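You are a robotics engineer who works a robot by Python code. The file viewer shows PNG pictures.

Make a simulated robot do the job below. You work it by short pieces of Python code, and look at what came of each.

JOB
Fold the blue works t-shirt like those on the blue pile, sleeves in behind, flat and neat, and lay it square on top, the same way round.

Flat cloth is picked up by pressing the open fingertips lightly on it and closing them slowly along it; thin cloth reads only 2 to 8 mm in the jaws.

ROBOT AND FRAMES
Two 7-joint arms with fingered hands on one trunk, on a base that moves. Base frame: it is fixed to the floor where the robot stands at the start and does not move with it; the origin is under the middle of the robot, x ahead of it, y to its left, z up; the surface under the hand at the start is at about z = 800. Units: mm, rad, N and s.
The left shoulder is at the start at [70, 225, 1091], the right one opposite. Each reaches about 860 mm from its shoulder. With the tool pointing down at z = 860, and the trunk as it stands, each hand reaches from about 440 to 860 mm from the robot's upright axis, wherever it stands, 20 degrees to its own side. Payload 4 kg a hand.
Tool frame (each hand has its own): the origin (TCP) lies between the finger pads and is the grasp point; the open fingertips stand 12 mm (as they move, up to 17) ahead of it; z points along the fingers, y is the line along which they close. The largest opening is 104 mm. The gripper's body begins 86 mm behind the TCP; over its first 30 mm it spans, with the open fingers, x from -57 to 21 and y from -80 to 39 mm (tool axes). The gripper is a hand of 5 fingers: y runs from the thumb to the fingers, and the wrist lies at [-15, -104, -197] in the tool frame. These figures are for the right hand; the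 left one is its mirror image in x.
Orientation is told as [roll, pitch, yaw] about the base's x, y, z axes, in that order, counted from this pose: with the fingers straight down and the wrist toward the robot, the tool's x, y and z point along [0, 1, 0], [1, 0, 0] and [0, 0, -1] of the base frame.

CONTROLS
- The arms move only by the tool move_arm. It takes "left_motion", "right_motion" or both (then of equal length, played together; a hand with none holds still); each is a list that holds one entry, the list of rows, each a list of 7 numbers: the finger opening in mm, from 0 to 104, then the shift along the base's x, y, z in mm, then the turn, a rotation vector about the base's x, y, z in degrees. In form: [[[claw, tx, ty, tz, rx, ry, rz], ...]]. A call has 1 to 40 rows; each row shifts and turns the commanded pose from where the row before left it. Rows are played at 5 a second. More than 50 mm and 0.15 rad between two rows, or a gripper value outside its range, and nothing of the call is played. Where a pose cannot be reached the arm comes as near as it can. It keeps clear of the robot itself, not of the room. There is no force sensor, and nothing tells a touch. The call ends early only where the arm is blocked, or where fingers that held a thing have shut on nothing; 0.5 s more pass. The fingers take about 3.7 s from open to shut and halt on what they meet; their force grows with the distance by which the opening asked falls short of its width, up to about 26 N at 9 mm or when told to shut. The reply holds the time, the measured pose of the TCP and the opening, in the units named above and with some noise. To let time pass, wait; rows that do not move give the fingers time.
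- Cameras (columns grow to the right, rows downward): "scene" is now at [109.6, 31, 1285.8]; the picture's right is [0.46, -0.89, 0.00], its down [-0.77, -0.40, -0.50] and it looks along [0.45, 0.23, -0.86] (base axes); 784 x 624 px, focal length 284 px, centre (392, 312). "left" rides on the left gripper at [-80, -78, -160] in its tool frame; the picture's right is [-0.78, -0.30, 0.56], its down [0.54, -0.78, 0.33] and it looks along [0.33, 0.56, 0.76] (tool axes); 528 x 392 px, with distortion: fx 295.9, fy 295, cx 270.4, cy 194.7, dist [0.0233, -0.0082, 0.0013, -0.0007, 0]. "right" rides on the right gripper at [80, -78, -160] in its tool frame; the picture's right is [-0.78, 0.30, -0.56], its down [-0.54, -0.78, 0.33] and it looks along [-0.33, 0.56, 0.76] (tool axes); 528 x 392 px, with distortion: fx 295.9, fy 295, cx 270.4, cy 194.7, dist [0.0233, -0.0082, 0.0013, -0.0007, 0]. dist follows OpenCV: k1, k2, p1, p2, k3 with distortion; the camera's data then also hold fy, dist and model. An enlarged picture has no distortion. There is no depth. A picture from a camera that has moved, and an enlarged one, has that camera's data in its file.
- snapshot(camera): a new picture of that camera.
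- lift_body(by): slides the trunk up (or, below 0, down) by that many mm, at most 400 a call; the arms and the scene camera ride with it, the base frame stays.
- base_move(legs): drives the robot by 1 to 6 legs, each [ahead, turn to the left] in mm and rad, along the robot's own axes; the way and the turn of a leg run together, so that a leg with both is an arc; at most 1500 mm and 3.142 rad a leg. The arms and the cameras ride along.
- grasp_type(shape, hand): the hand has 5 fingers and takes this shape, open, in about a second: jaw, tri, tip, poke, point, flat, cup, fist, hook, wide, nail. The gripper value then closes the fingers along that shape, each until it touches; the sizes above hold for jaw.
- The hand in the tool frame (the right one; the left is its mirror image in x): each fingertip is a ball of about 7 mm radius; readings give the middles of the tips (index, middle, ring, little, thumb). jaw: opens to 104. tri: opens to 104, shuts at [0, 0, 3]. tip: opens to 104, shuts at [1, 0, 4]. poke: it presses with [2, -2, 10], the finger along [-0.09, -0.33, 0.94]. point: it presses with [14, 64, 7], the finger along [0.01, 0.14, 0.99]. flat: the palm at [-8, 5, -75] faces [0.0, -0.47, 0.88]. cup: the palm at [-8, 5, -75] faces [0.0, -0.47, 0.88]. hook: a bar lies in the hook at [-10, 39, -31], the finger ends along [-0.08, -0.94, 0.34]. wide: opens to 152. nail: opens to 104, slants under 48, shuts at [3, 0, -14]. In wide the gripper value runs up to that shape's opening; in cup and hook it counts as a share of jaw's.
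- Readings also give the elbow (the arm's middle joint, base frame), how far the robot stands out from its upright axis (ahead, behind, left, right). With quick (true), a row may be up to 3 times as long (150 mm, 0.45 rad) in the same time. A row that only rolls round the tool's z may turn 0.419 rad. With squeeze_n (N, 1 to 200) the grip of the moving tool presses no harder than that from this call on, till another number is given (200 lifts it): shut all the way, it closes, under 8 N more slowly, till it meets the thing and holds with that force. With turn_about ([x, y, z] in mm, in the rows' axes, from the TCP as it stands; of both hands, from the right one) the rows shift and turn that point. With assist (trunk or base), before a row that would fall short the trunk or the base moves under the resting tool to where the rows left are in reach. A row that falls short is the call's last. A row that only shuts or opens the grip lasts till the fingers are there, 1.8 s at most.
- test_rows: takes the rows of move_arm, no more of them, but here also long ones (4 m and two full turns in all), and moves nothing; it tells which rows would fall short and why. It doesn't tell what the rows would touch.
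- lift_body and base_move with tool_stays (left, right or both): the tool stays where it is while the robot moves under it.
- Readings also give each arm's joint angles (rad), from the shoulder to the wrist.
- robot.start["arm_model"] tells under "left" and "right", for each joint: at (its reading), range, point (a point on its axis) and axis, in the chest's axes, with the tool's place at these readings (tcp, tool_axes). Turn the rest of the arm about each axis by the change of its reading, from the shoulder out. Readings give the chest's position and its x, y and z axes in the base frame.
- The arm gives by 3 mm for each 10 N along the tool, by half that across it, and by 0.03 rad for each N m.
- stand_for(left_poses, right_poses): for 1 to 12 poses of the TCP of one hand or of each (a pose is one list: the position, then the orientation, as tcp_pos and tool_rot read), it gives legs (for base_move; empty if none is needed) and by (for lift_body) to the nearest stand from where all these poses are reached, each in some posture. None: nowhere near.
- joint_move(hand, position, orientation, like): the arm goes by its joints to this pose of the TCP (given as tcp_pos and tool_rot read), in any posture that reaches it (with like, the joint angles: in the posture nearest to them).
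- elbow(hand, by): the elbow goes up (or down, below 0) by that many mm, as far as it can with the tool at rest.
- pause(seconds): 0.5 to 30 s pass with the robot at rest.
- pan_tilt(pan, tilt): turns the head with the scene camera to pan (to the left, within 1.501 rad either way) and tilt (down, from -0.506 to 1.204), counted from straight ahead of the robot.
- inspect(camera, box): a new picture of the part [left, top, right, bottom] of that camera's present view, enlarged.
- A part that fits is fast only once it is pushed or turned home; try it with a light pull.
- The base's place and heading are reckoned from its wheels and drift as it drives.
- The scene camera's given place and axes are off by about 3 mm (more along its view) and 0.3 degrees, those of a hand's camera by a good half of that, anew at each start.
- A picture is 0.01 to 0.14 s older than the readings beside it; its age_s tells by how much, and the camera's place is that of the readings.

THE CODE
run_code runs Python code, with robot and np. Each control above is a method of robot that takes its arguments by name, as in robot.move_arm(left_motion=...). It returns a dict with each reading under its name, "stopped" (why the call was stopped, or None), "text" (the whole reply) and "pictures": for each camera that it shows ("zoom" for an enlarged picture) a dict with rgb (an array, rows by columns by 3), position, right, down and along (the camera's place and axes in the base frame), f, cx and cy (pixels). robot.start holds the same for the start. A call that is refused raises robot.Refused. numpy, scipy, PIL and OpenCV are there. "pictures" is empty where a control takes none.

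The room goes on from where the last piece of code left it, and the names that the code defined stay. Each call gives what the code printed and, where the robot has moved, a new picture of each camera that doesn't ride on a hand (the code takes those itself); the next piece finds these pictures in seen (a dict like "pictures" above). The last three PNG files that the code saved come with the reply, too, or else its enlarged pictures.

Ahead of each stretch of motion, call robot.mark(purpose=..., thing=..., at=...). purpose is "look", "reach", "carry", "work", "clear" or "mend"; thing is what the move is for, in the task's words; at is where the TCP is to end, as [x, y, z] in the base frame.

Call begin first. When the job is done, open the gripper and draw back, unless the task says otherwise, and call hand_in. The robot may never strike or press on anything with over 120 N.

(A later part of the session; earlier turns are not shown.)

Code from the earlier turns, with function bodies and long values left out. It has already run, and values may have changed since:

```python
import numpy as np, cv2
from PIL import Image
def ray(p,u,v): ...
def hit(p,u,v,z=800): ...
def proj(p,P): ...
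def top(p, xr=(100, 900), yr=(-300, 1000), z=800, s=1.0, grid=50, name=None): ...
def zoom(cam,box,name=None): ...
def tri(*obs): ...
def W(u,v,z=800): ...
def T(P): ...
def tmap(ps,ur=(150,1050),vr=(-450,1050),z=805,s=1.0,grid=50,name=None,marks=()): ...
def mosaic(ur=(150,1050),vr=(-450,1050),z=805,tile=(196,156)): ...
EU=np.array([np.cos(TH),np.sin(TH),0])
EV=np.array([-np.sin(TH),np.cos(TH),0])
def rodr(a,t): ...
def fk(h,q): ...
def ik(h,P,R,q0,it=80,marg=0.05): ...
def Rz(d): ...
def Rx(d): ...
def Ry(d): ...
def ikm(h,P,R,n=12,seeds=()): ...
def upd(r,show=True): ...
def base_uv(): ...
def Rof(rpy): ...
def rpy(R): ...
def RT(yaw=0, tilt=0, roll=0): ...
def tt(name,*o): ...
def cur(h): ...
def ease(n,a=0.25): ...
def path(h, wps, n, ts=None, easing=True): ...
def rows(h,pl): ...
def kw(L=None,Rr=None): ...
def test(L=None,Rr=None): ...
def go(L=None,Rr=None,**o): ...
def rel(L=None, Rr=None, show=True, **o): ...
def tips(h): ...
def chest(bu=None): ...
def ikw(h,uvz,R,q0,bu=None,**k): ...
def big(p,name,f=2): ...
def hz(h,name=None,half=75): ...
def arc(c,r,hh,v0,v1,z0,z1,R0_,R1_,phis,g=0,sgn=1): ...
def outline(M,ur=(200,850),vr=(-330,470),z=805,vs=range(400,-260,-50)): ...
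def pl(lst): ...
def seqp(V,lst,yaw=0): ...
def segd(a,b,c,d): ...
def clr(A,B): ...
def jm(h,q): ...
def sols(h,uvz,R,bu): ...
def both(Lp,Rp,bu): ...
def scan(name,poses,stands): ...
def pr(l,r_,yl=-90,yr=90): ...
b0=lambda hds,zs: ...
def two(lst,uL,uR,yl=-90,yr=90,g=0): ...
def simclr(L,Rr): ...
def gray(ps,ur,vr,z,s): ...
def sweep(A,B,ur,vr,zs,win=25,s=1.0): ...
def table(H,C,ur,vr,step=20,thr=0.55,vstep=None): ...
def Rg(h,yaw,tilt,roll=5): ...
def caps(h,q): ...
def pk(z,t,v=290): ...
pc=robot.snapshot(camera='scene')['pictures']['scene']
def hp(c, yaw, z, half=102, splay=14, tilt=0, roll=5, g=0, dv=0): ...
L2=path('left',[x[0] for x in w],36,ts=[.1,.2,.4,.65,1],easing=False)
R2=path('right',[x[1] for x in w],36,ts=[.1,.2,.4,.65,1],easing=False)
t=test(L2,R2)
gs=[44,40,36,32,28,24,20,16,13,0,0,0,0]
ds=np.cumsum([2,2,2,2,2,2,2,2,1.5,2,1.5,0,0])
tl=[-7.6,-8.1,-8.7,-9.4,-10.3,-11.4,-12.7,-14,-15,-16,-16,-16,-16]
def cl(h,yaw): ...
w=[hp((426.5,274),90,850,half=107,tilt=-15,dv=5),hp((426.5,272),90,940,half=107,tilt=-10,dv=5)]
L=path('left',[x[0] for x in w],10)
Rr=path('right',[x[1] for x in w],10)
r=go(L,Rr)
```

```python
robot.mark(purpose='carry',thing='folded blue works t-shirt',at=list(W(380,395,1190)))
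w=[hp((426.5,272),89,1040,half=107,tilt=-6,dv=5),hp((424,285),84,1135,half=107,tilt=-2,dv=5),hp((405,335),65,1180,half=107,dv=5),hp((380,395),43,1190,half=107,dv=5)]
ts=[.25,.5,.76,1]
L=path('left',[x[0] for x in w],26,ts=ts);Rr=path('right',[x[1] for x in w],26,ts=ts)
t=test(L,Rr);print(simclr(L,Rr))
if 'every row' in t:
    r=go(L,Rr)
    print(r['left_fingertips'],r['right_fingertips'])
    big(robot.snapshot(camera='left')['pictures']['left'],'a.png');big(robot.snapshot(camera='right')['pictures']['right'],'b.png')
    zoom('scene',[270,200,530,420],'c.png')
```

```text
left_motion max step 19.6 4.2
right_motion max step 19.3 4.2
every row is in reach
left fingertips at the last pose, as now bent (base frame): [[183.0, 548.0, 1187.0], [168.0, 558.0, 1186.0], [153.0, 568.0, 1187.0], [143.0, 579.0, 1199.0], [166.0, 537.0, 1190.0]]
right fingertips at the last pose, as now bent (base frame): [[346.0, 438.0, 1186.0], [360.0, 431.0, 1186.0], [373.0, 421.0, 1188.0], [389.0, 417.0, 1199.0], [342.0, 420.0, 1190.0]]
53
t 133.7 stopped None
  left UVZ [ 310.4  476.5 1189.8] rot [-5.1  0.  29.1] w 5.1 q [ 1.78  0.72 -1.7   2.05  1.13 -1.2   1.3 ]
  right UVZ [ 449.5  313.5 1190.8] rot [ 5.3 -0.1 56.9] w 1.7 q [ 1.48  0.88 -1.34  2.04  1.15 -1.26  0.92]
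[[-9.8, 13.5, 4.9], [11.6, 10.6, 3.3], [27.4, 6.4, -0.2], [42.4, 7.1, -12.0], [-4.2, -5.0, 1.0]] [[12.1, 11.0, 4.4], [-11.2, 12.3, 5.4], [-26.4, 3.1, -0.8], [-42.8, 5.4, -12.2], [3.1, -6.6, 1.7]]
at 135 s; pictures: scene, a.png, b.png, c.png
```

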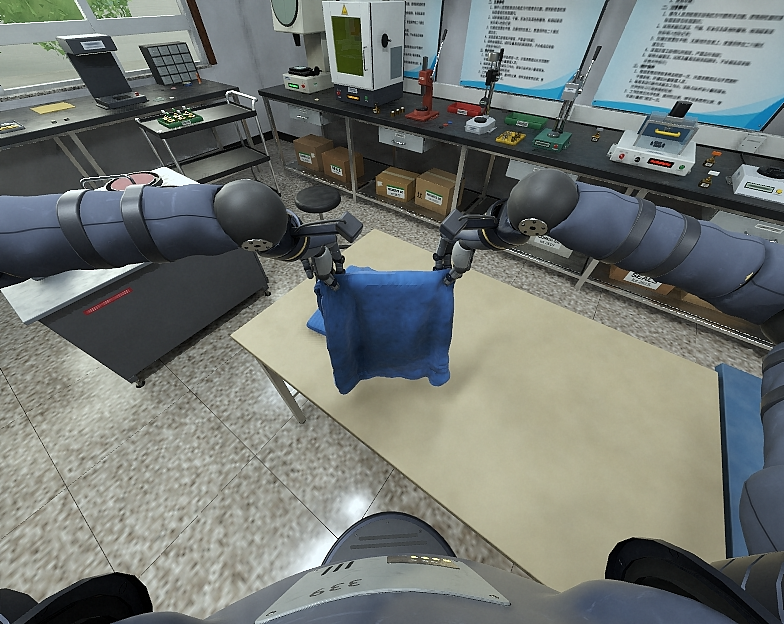

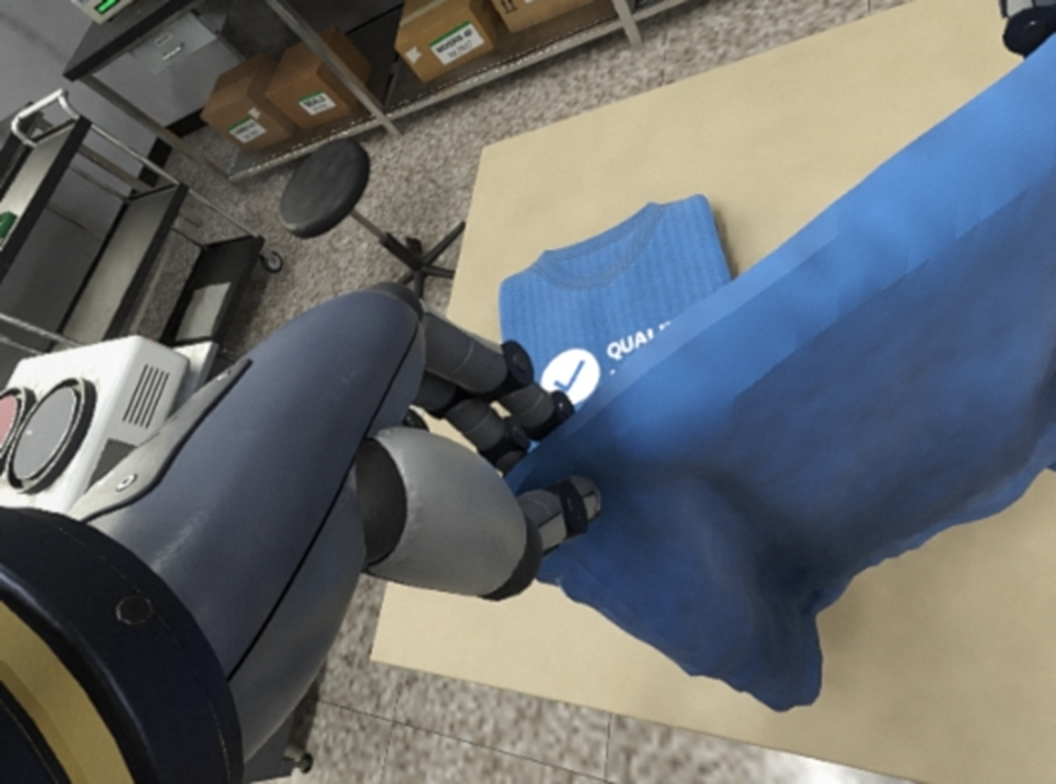

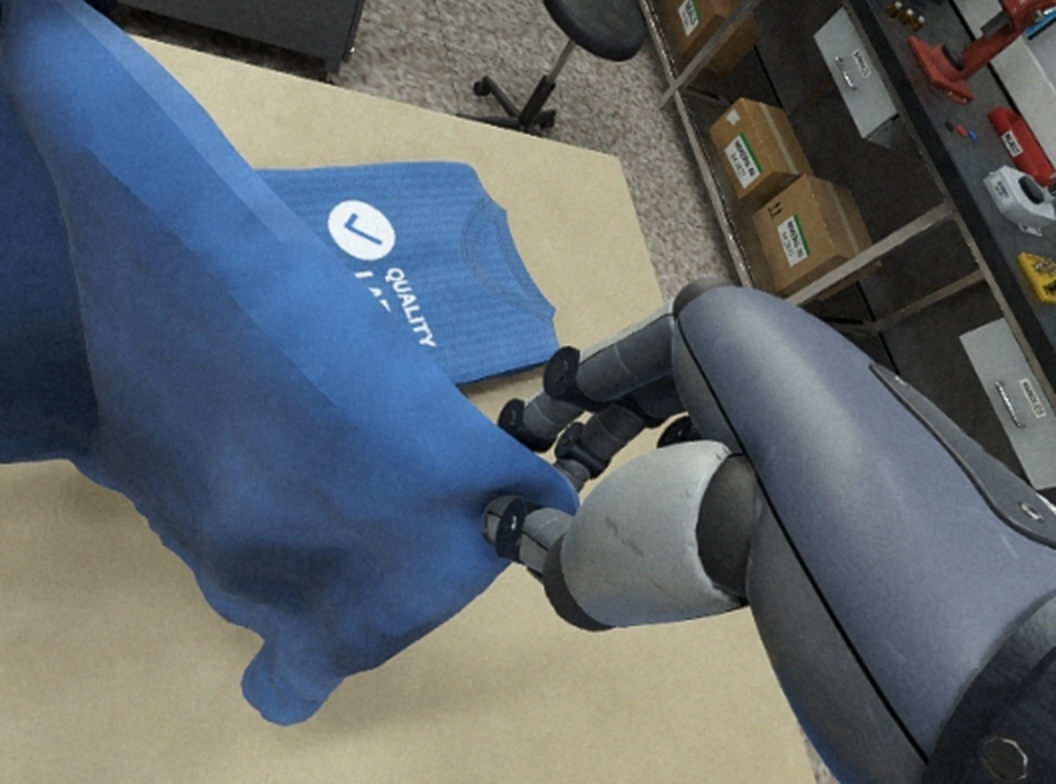

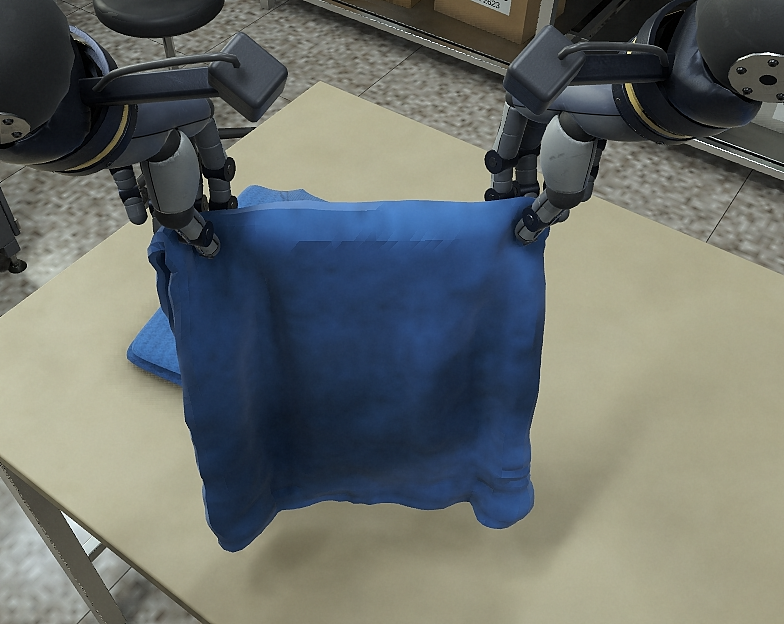

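```python
pn=robot.snapshot(camera='scene')['pictures']['scene']
print('leg foot',T(hit(pn,301,421,0)).round(0),T(hit(pc,230,480,0)).round(0))
print('floor seen at left',[T(hit(pn,u,v,0)).round(0)[:2] for u,v in ((0,400),(0,500),(0,580),(100,560))])
PC=np.array([564.5,644.5]);PY=14.5
def pp(a,z,tilt,b=0,yaw=None,half=107,g=0,splay=14,roll=5,dv=5):
    ya=np.radians(PY);c=PC+a*np.array([np.cos(ya),np.sin(ya)])+b*np.array([-np.sin(ya),np.cos(ya)])
    return hp(c,PY if yaw is None else yaw,z,half=half,tilt=tilt,g=g,splay=splay,roll=roll,dv=dv)
lay=[pp(225,1170,8),pp(215,1115,8),pp(50,1030,15),pp(-130,862,25),pp(-190,862,25)]
scan('lay',[(x[0][:2],x[1][:2]) for x in lay],[(u,v,hd,1348) for u in (-30,-5) for v in (480,540) for hd in (10,15,20)])
```

```text
leg foot [231. 900.   0.] [240. 902.   0.]
floor seen at left [array([-705., 2384.]), array([-836., 1746.]), array([-909., 1390.]), array([-649., 1136.])]
lay
   (-5, 480, 15, 1348) [(80.0, 0.33, 0.39), (80.0, 0.48, 0.47), (90.0, 0.66, 0.84), (102.0, 0.7, 0.68), (86.0, 0.57, 0.57)]
   (-5, 540, 10, 1348) [(80.0, 0.69, 0.39), (80.0, 0.72, 0.47), (90.0, 0.64, 0.84), (102.0, 0.65, 0.67), (77.0, 0.55, 0.56)]
   (-5, 540, 15, 1348) [(80.0, 0.44, 0.59), (80.0, 0.48, 0.79), (90.0, 0.86, 0.76), (102.0, 0.69, 0.63), (81.0, 0.58, 0.52)]
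at 139 s; pictures: none, as the robot has not moved
```

```python
robot.mark(purpose='carry',thing='folded blue works t-shirt, to the blue pile',at=list(W(480,760,1190)))
r=upd(robot.base_move(legs=[[0,np.radians(47.4)],[460,0],[0,np.radians(-73.3)]]))
print(base_uv())
print(r['left_fingertips'],r['right_fingertips'])
ql=robot.snapshot(camera='left')['pictures']['left'];qr=robot.snapshot(camera='right')['pictures']['right']
big(ql,'a.png');big(qr,'b.png')
zoom('scene',[270,200,530,420],'c.png');
```

```text
t 146.8 stopped None
  left UVZ [ 460.4  747.7 1190.4] rot [-5.1  0.   4.1] w 4.8 q [ 1.8   0.72 -1.71  2.05  1.14 -1.19  1.31]
  right UVZ [ 517.4  540.6 1190.5] rot [ 5.4  0.1 31.8] w 1.4 q [ 1.48  0.88 -1.33  2.04  1.16 -1.26  0.91]
(array([-22.6, 545.2]), np.float64(14.0), 1347.7)
[[-9.8, 13.5, 4.9], [11.6, 10.6, 3.3], [27.4, 6.4, -0.2], [42.4, 7.1, -12.0], [-4.2, -5.0, 1.0]] [[11.9, 9.2, 4.2], [-10.6, 11.8, 5.3], [-26.8, 2.5, 0.0], [-42.4, 4.0, -12.8], [0.6, -6.9, 1.4]]
at 148 s; pictures: scene, a.png, b.png, c.png
```

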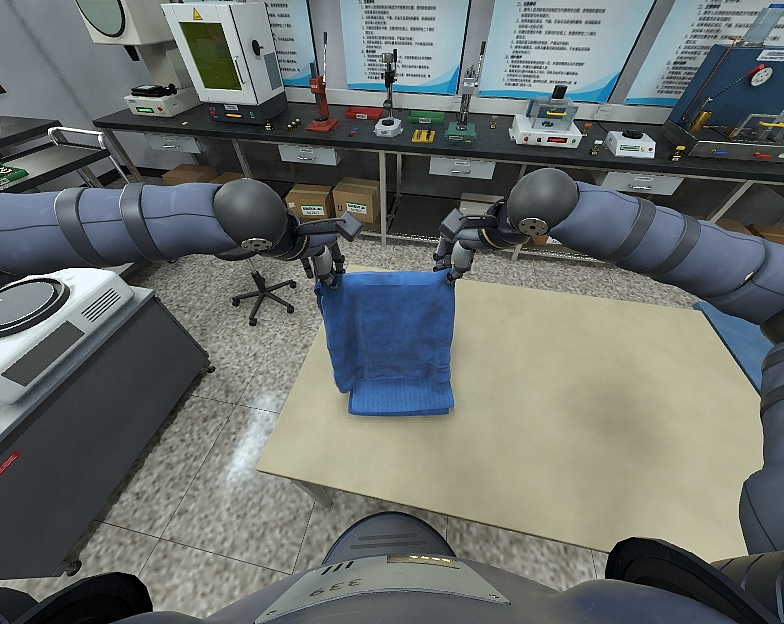

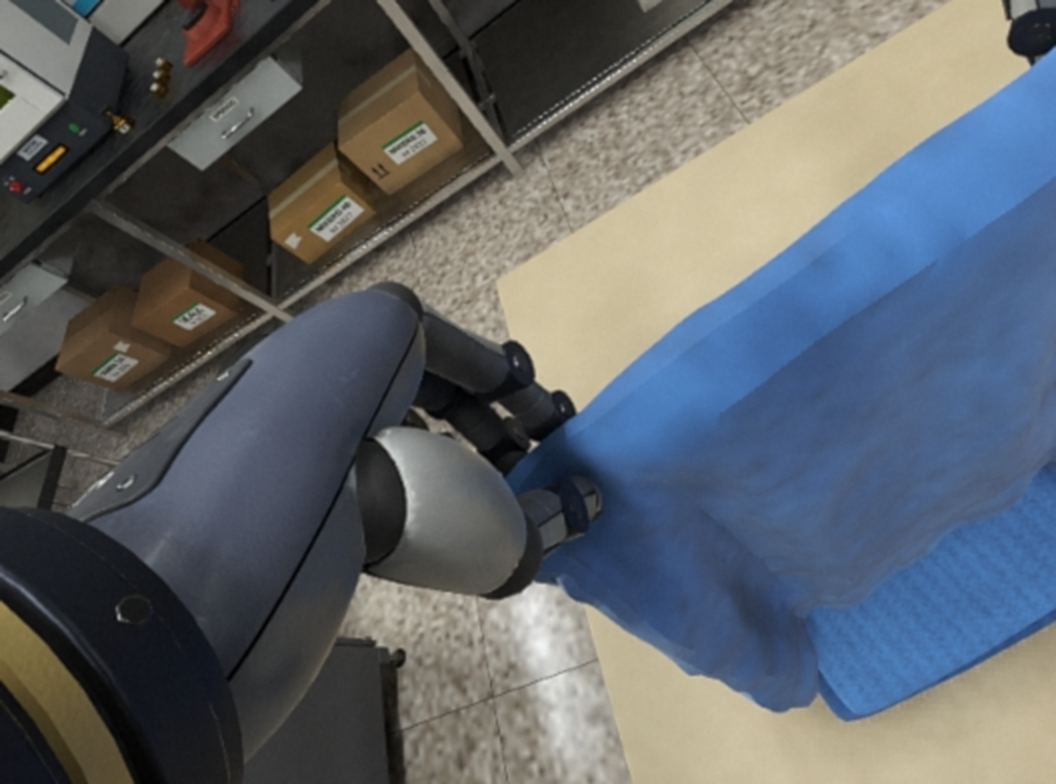

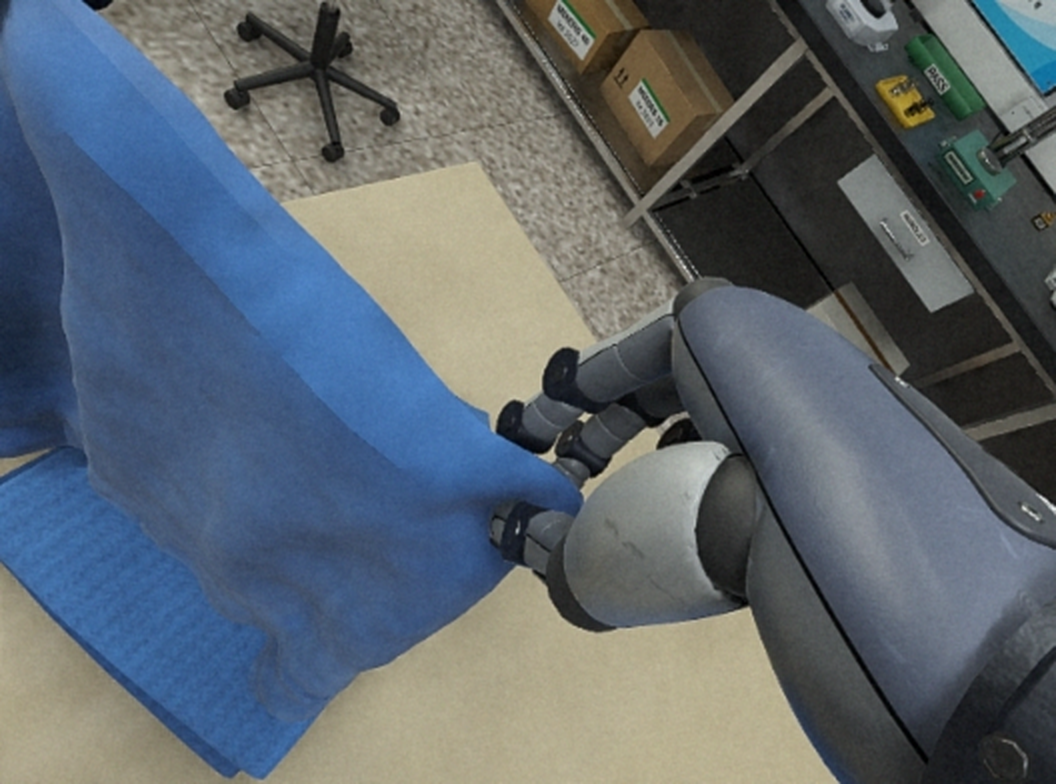

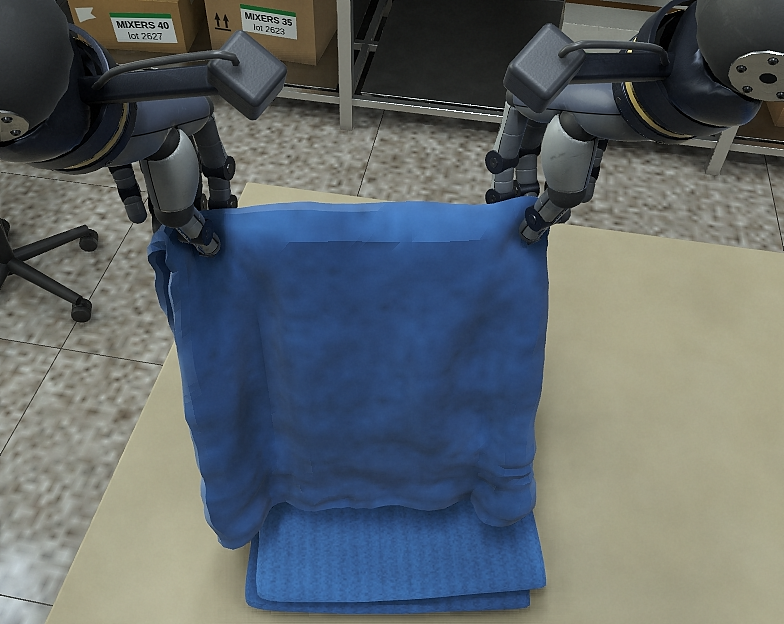

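```python
c=zoom('scene',[335,360,475,440],'a.png')
M=mosaic(ur=(150,1000),vr=(300,1000));tmap(M,ur=(150,600),vr=(350,1000),z=829,s=1.8,name='b.png')
tmap(M,ur=(150,1050),vr=(-400,1000),z=800,s=1,name='c.png');
```

```text
at 153 s; pictures: a.png, b.png, c.png
```

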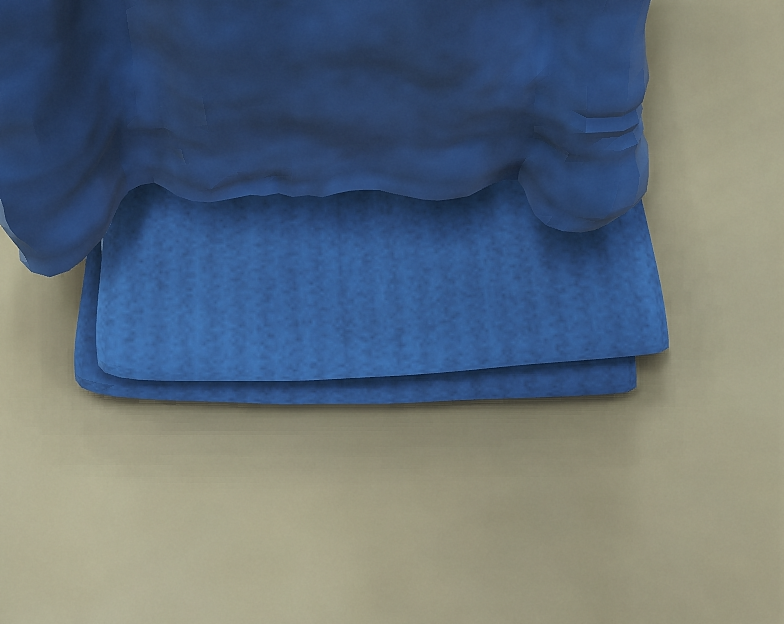

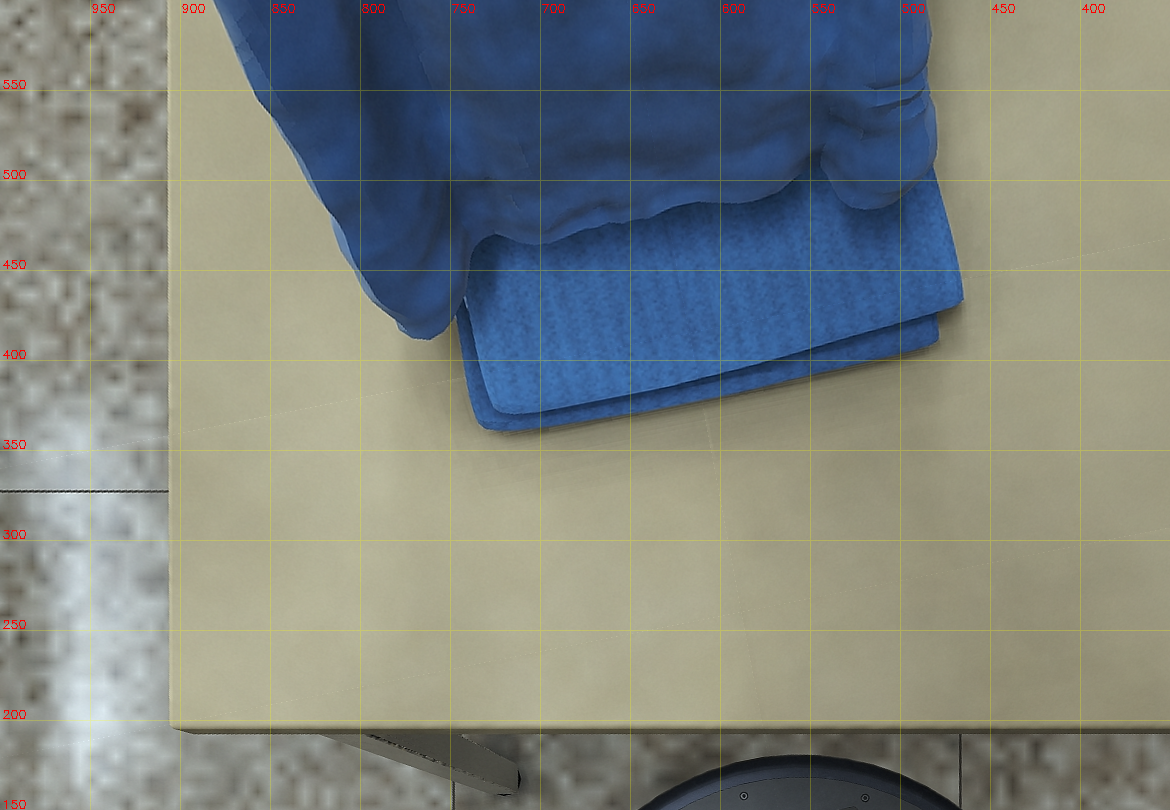

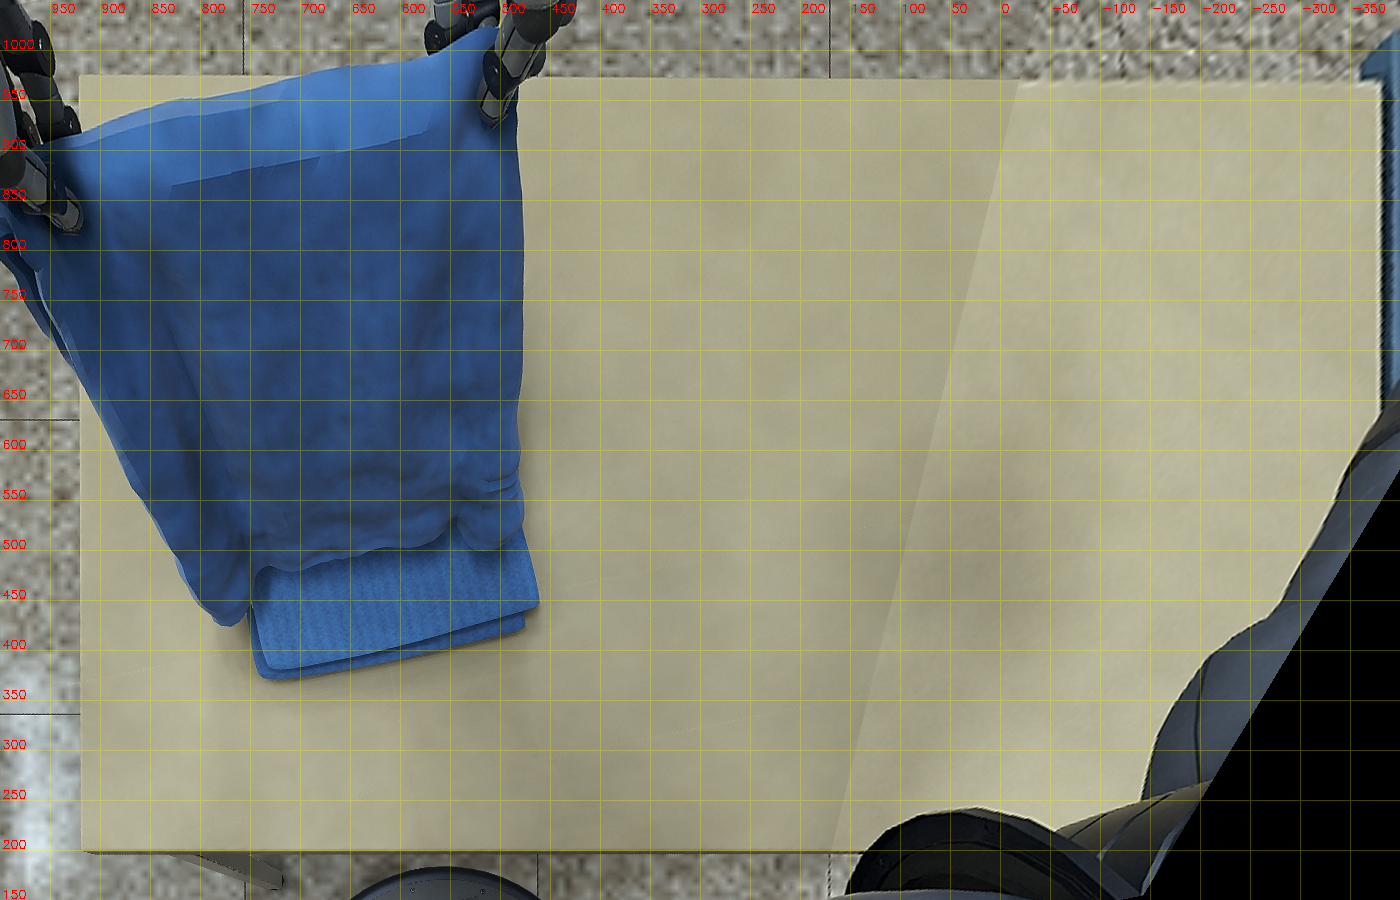

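```python
PC=np.array([556,638.5]);PY=14.5
def run2(w,n,ts=None,do=True,easing=True):
    L=path('left',[x[0] for x in w],n,ts=ts,easing=easing);Rr=path('right',[x[1] for x in w],n,ts=ts,easing=easing)
    t=test(L,Rr)
    if do and 'every row' in t: return go(L,Rr)
robot.mark(purpose='carry',thing='folded blue works t-shirt, over the far end of the pile',at=list(W(784,697,1172)))
r=run2([pp(100,1188,7,b=-2,dv=1),pp(235,1172,16,b=-2,dv=0)],18)
if r:
    M=mosaic(ur=(300,1000),vr=(350,950));tmap(M,ur=(330,900),vr=(400,900),z=829,s=1.8,name='a.png')
    big(robot.snapshot(camera='left')['pictures']['left'],'b.png')
    zoom('scene',[300,200,480,430],'c.png')
```

```text
left_motion max step 19.9 1.3
right_motion max step 19.7 1.3
every row is in reach
left fingertips at the last pose, as now bent (base frame): [[525.0, 969.0, 1172.0], [518.0, 989.0, 1171.0], [508.0, 1004.0, 1172.0], [502.0, 1018.0, 1182.0], [506.0, 969.0, 1170.0]]
right fingertips at the last pose, as now bent (base frame): [[617.0, 807.0, 1171.0], [635.0, 793.0, 1169.0], [638.0, 773.0, 1171.0], [650.0, 761.0, 1181.0], [612.0, 787.0, 1169.0]]
t 157.0 stopped None
  left UVZ [ 756.8  798.5 1171.6] rot [ -4.8 -15.8   0.5] w 4.1 q [ 1.55  0.18 -1.6   0.7   1.32 -0.64  0.44]
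  right UVZ [ 810.6  591.7 1171.9] rot [  5.  -15.9  28.8] w 1.0 q [ 1.43  0.34 -1.24  0.74  1.24 -0.73  0.14]
at 158 s; pictures: scene, a.png, b.png, c.png
```

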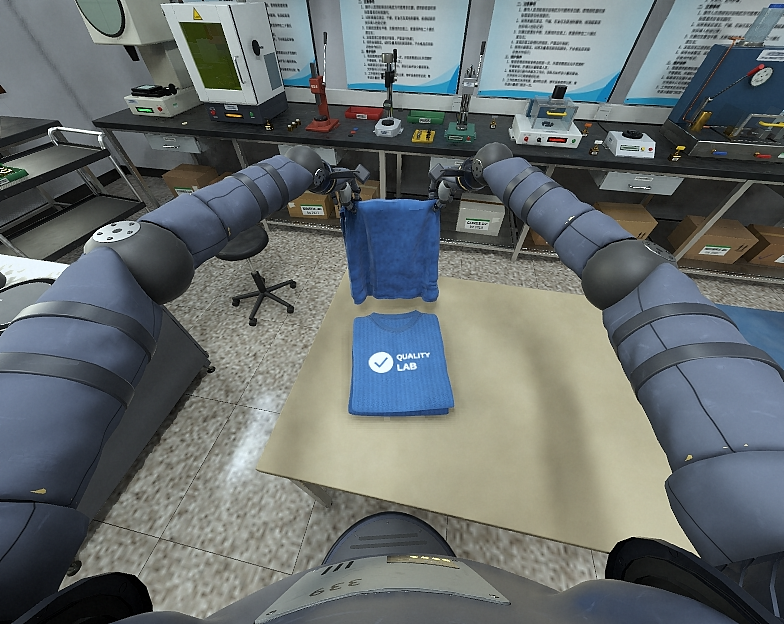

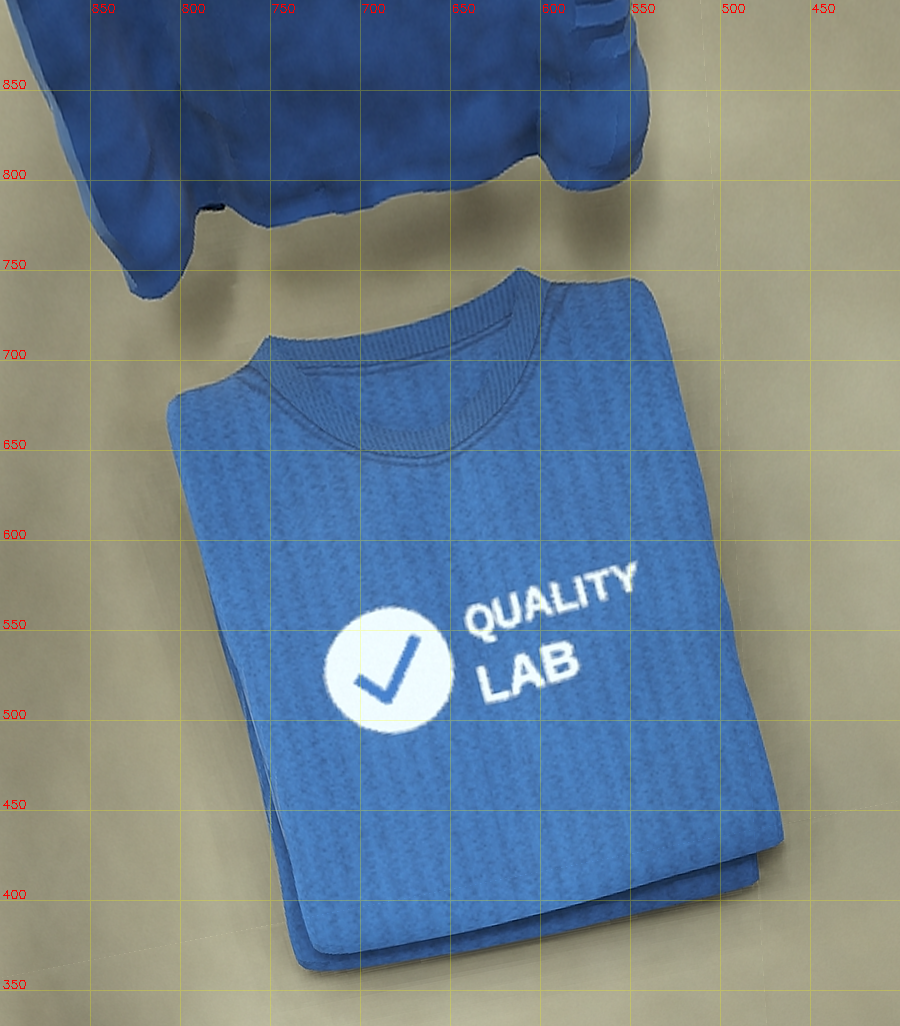

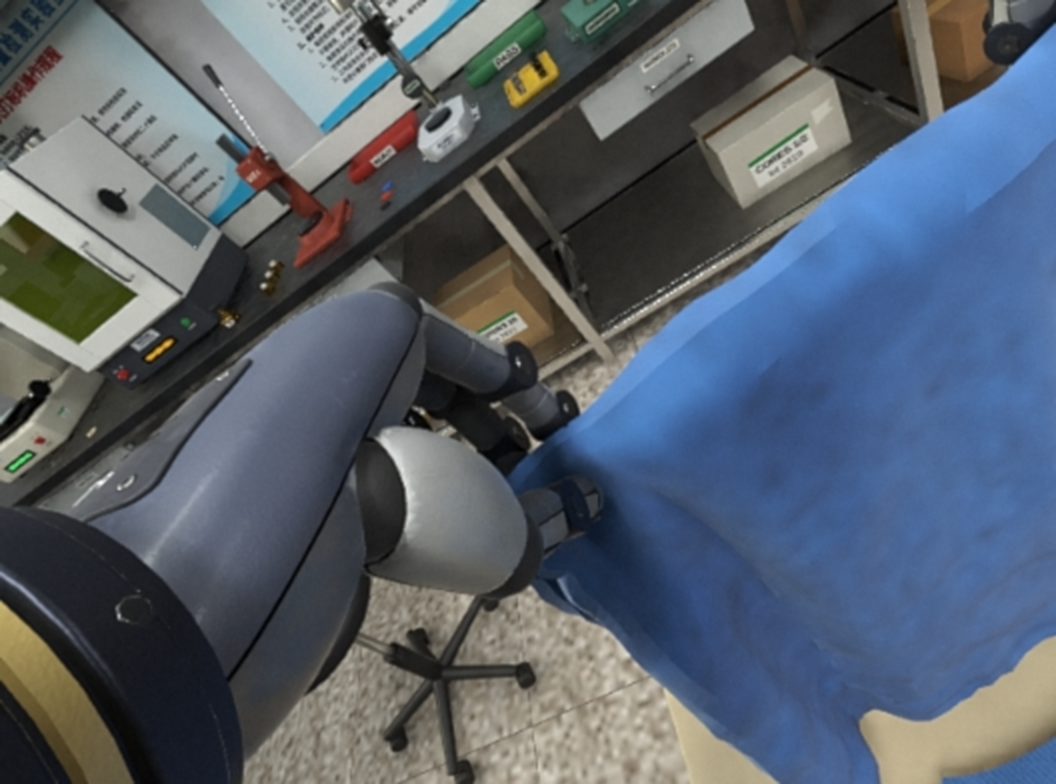

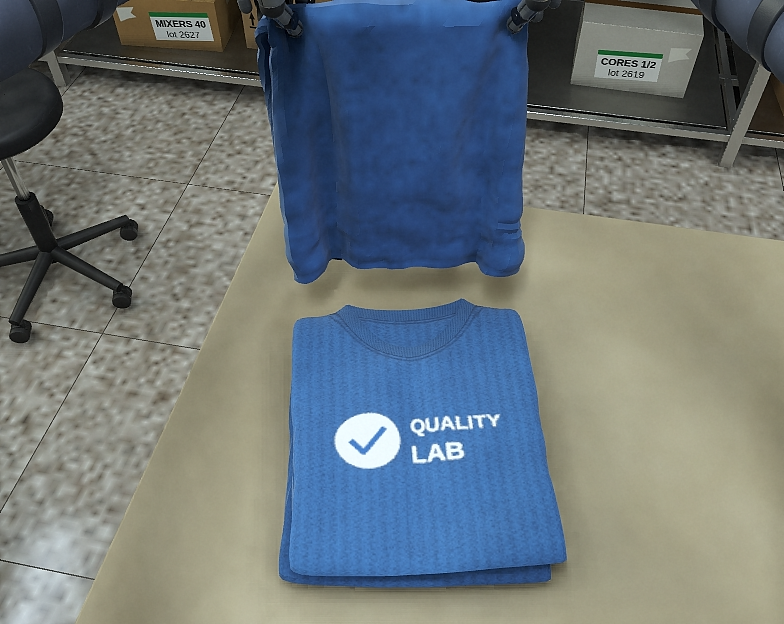

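```python
PC=np.array([556.3,635.5])
def AB(P):
    t=T(P);d=t[:2]-PC;ya=np.radians(PY);return np.array([d@[np.cos(ya),np.sin(ya)],d@[-np.sin(ya),np.cos(ya)],t[2]]).round(0)
ql=robot.snapshot(camera='left')['pictures']['left'];qr=robot.snapshot(camera='right')['pictures']['right']
cs=zoom('scene',[340,265,450,330],'a.png');big(qr,'b.png')
cl_=zoom('left',[370,290,528,392],'c.png')
```

```text
at 158 s; pictures: a.png, b.png, c.png
```

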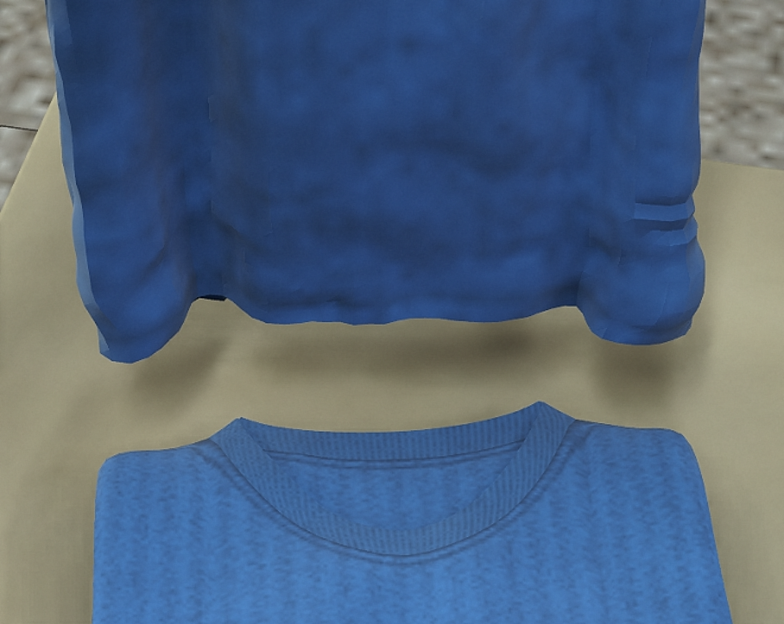

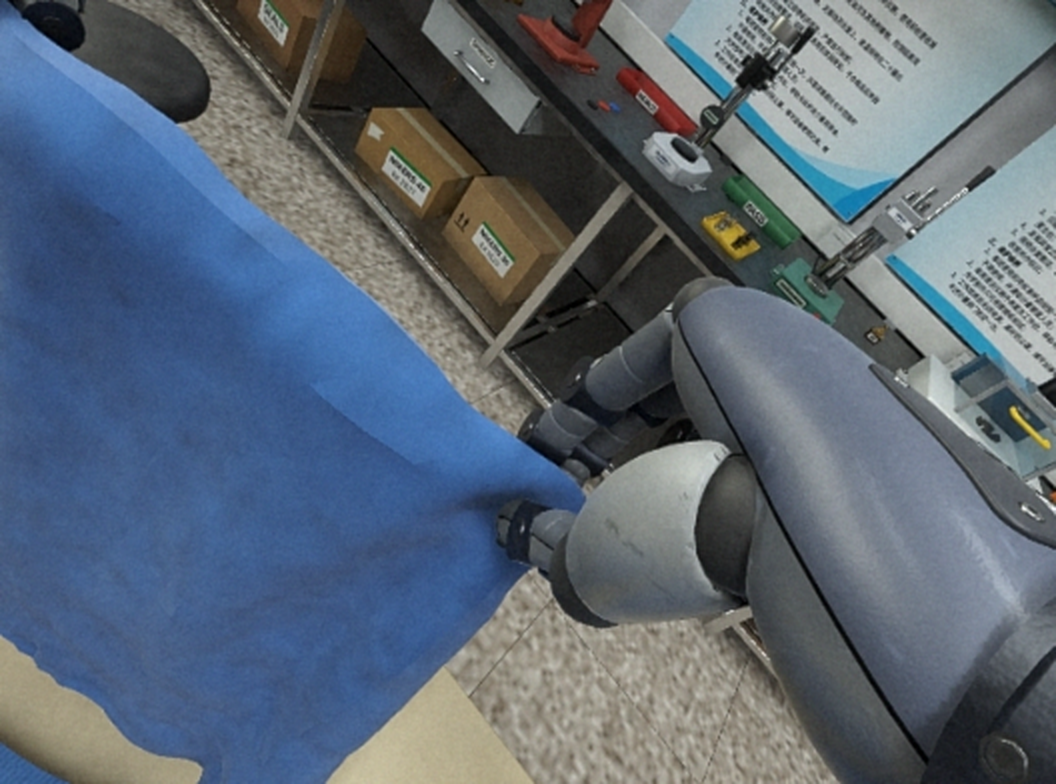

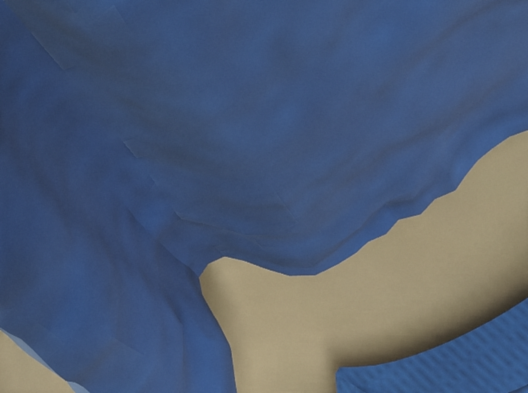

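```python
for o in [((cs,226,297),(cl_,224,257)),((cs,268,323),(cl_,305,275)),((cs,355,325),(cl_,399,220)),((cs,578,305),(qr,198/2,762/2)),((cs,240,418),(cl_,338,368))]:
    X,res=tri(*o);print(AB(X),res)
for uv in ((125,362),(645,345),(100,352),(700,320)): print([AB(hit(cs,*uv,z=zz)) for zz in (850,)])
print(AB(cur('left')[0]),AB(cur('right')[0]))
```

```text
[223.  75. 869.] [1.4 1.4]
[205.  57. 868.] [0.3 0.3]
[203.  18. 866.] [2. 2.]
[199. -87. 878.] [1. 1.]
[189.  71. 820.] [2.2 2.2]
[array([201., 126., 850.])]
[array([ 197., -122.,  850.])]
[array([208., 138., 850.])]
[array([ 212., -151.,  850.])]
[ 235.  108. 1172.] [ 235. -106. 1172.]
at 158 s; pictures: none, as the robot has not moved
```

```python
robot.mark(purpose='carry',thing='folded blue works t-shirt, lay it on the blue pile',at=list(W(460,609,874)))
lay=[(238,1135,16),(222,1114,16),(165,1104,16),(118,1082,17),(60,1033,20),(0,974,23),(-55,915,26),(-98,874,28)]
r=run2([pp(a,z,t,b=-2,dv=0) for a,z,t in lay],36)
if r:
    print(AB(cur('left')[0]),AB(cur('right')[0]))
    M=mosaic(ur=(300,1000),vr=(350,950));tmap(M,ur=(330,900),vr=(400,900),z=845,s=1.8,name='a.png')
    big(robot.snapshot(camera='left')['pictures']['left'],'b.png');big(robot.snapshot(camera='right')['pictures']['right'],'c.png')
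```

```text
left_motion max step 16.6 0.6
right_motion max step 16.6 0.6
every row is in reach
left fingertips at the last pose, as now bent (base frame): [[240.0, 798.0, 877.0], [232.0, 818.0, 875.0], [222.0, 832.0, 874.0], [213.0, 846.0, 885.0], [221.0, 798.0, 872.0]]
right fingertips at the last pose, as now bent (base frame): [[338.0, 632.0, 876.0], [349.0, 622.0, 874.0], [352.0, 602.0, 873.0], [362.0, 588.0, 884.0], [329.0, 617.0, 870.0]]
t 165.3 stopped None
  left UVZ [435.4 713.2 874.3] rot [ -5.  -28.3   0.6] w 3.7 q [ 0.71  0.62 -1.7   1.76 -0.62 -0.97  1.87]
  right UVZ [488.9 505.9 874.8] rot [  5.2 -28.2  28.2] w 0.7 q [ 0.18  0.79 -0.98  1.8  -0.66 -0.52  1.55]
[-98. 105. 874.] [ -98. -109.  875.]
at 167 s; pictures: scene, a.png, b.png, c.png
```

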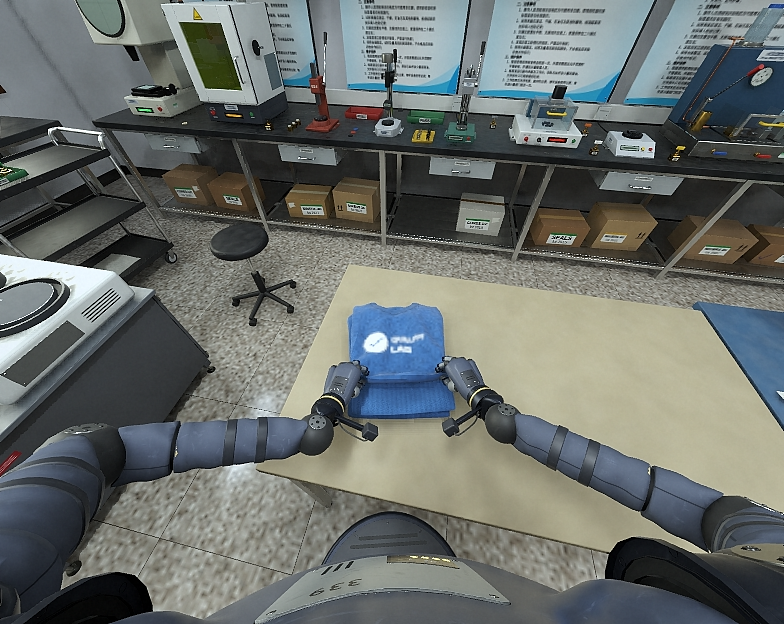

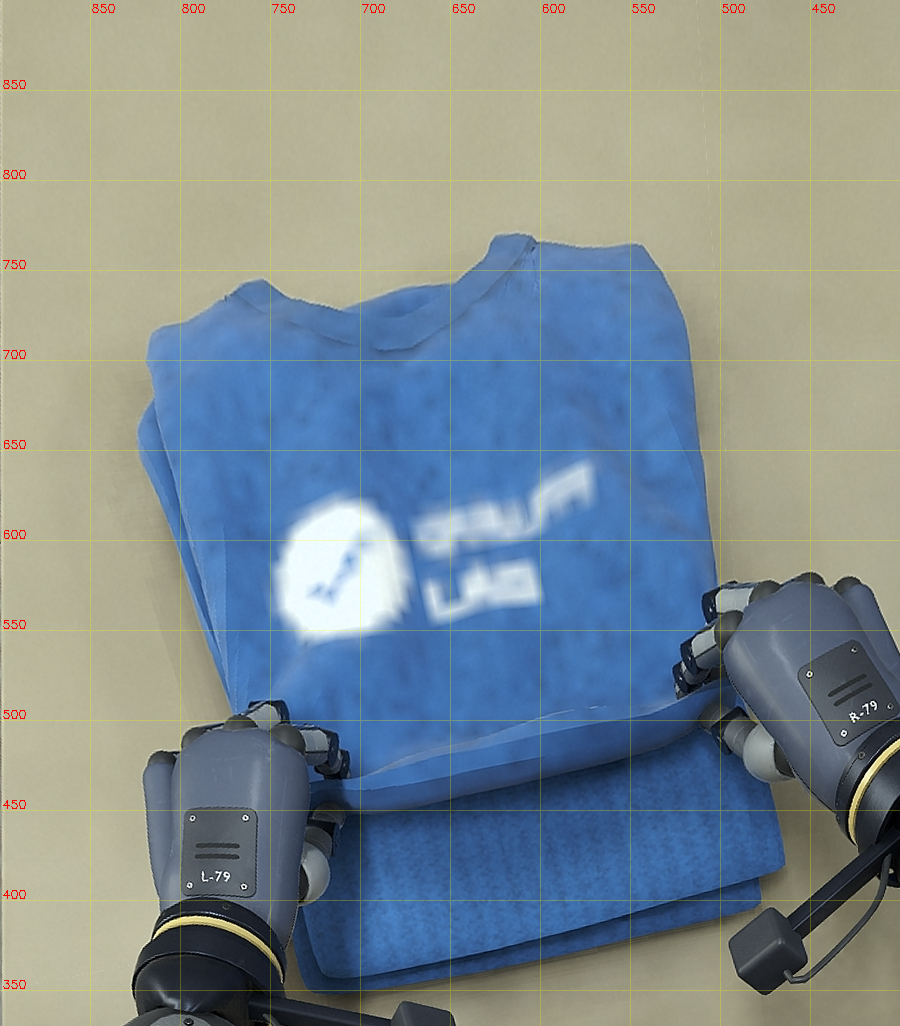

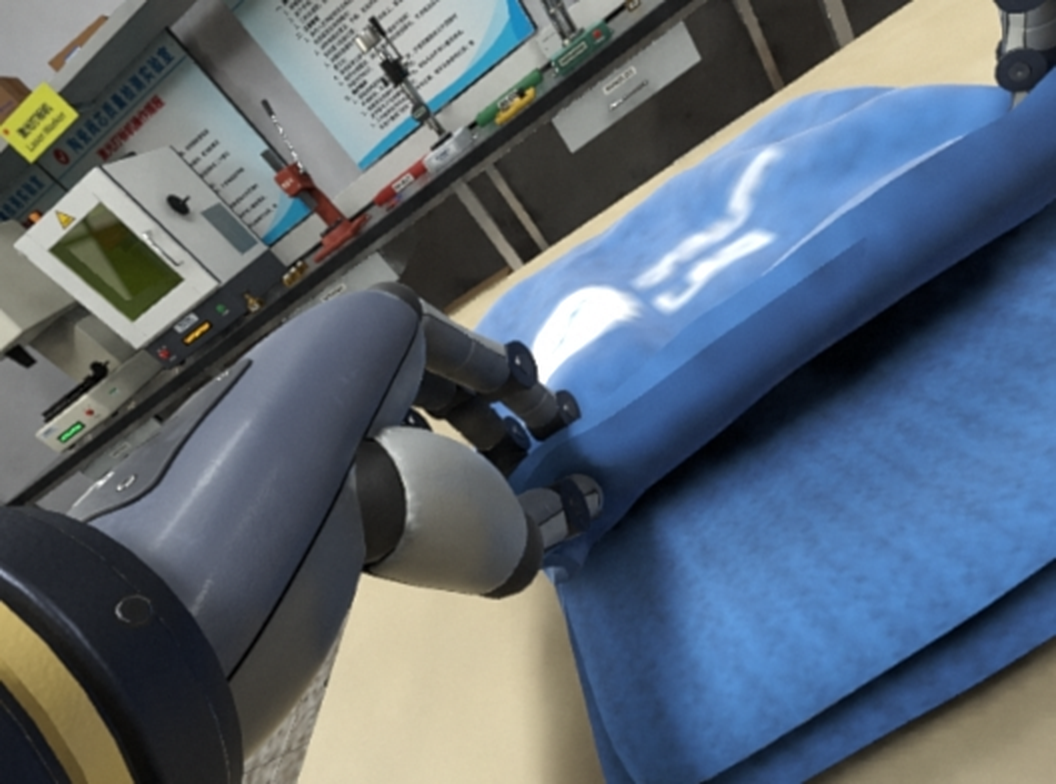

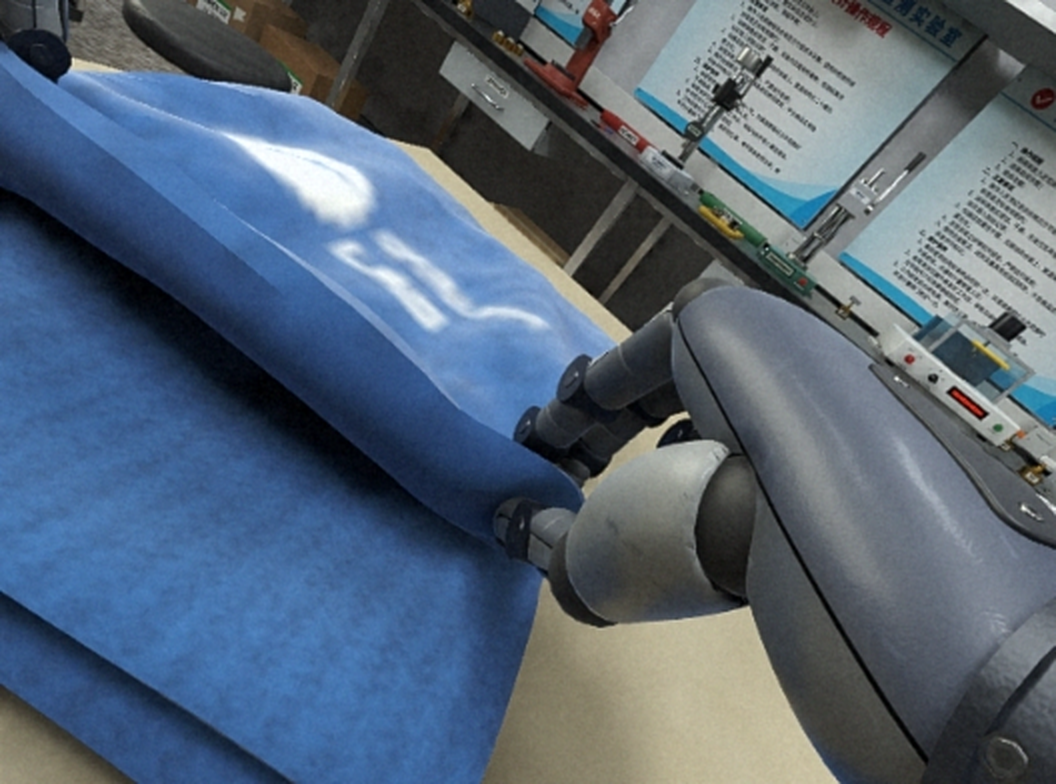

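```python
def pmap(ps,z=845,s=2.2,ar=(-230,250),br=(-220,220),name=None,grid=50):
    if isinstance(ps,dict): ps=[ps]
    ya=np.radians(PY);ea=np.cos(ya)*EU+np.sin(ya)*EV;eb=-np.sin(ya)*EU+np.cos(ya)*EV
    A,B=np.meshgrid(ar[1]-np.arange(int((ar[1]-ar[0])*s))/s,br[1]-np.arange(int((br[1]-br[0])*s))/s,indexing='ij')
    P=W(PC[0],PC[1],z)+A[...,None]*ea+B[...,None]*eb
    im=np.zeros(A.shape+(3,),np.uint8)
    for p in ps:
        uv=proj(p,P).astype(np.float32);h,w=p['rgb'].shape[:2]
        m=(uv[...,0]>1)&(uv[...,0]<w-1)&(uv[...,1]>1)&(uv[...,1]<h-1)
        t=cv2.remap(p['rgb'],uv[...,0]-0.5,uv[...,1]-0.5,cv2.INTER_CUBIC);im[m]=t[m]
    raw=im.copy();px=lambda a,b:(int(round((br[1]-b)*s)),int(round((ar[1]-a)*s)))
    ov=im.copy()
    for a in range(-200,251,grid): cv2.line(ov,px(a,br[1]),px(a,br[0]),(255,255,0),1)
    for b in range(-200,201,grid): cv2.line(ov,px(ar[1],b),px(ar[0],b),(255,255,0),1)
    im=cv2.addWeighted(ov,0.2,im,0.8,0)
    for a in range(-200,251,grid): cv2.putText(im,str(a),(2,px(a,0)[1]-2),0,0.45,(255,0,0),1)
    for b in range(-200,201,grid): cv2.putText(im,str(b),(px(0,b)[0]+1,14),0,0.45,(255,0,0),1)
    o=[AB(W(u,v,829))[:2] for u,v in ((367,726),(680,810),(713,750),(751,612),(746,542),(432,464))]
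    cv2.polylines(im,[np.array([px(*x) for x in o])],True,(255,60,60),1)
    if name: Image.fromarray(im).save(name)
    return raw
robot.mark(purpose='carry',thing='folded blue works t-shirt, square it on the blue pile',at=list(W(428,600,856)))
r=run2([pp(-118,866,30,b=-2,dv=0),pp(-133,856,32,b=-2,dv=0)],8)
if r:
    M=mosaic(ur=(300,900),vr=(400,900),tile=(131,104));pmap(M,name='a.png')
    zoom('scene',[320,285,485,425],'b.png')
    big(robot.snapshot(camera='left')['pictures']['left'],'c.png')
```

```text
left_motion max step 5.9 0.7
right_motion max step 5.9 0.7
every row is in reach
left fingertips at the last pose, as now bent (base frame): [[209.0, 779.0, 860.0], [202.0, 800.0, 858.0], [191.0, 814.0, 856.0], [182.0, 828.0, 866.0], [191.0, 780.0, 853.0]]
right fingertips at the last pose, as now bent (base frame): [[306.0, 615.0, 858.0], [319.0, 604.0, 856.0], [322.0, 584.0, 854.0], [332.0, 570.0, 865.0], [300.0, 599.0, 851.0]]
t 169.0 stopped None
  left UVZ [401.6 703.7 855.9] rot [ -5.2 -31.7   0.6] w 3.7 q [ 0.62  0.62 -1.74  1.75 -0.82 -1.03  1.98]
  right UVZ [455.  497.3 855.8] rot [  4.9 -32.2  28.4] w 0.7 q [-0.03  0.74 -0.85  1.78 -1.03 -0.46  1.76]
at 171 s; pictures: scene, a.png, b.png, c.png
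```

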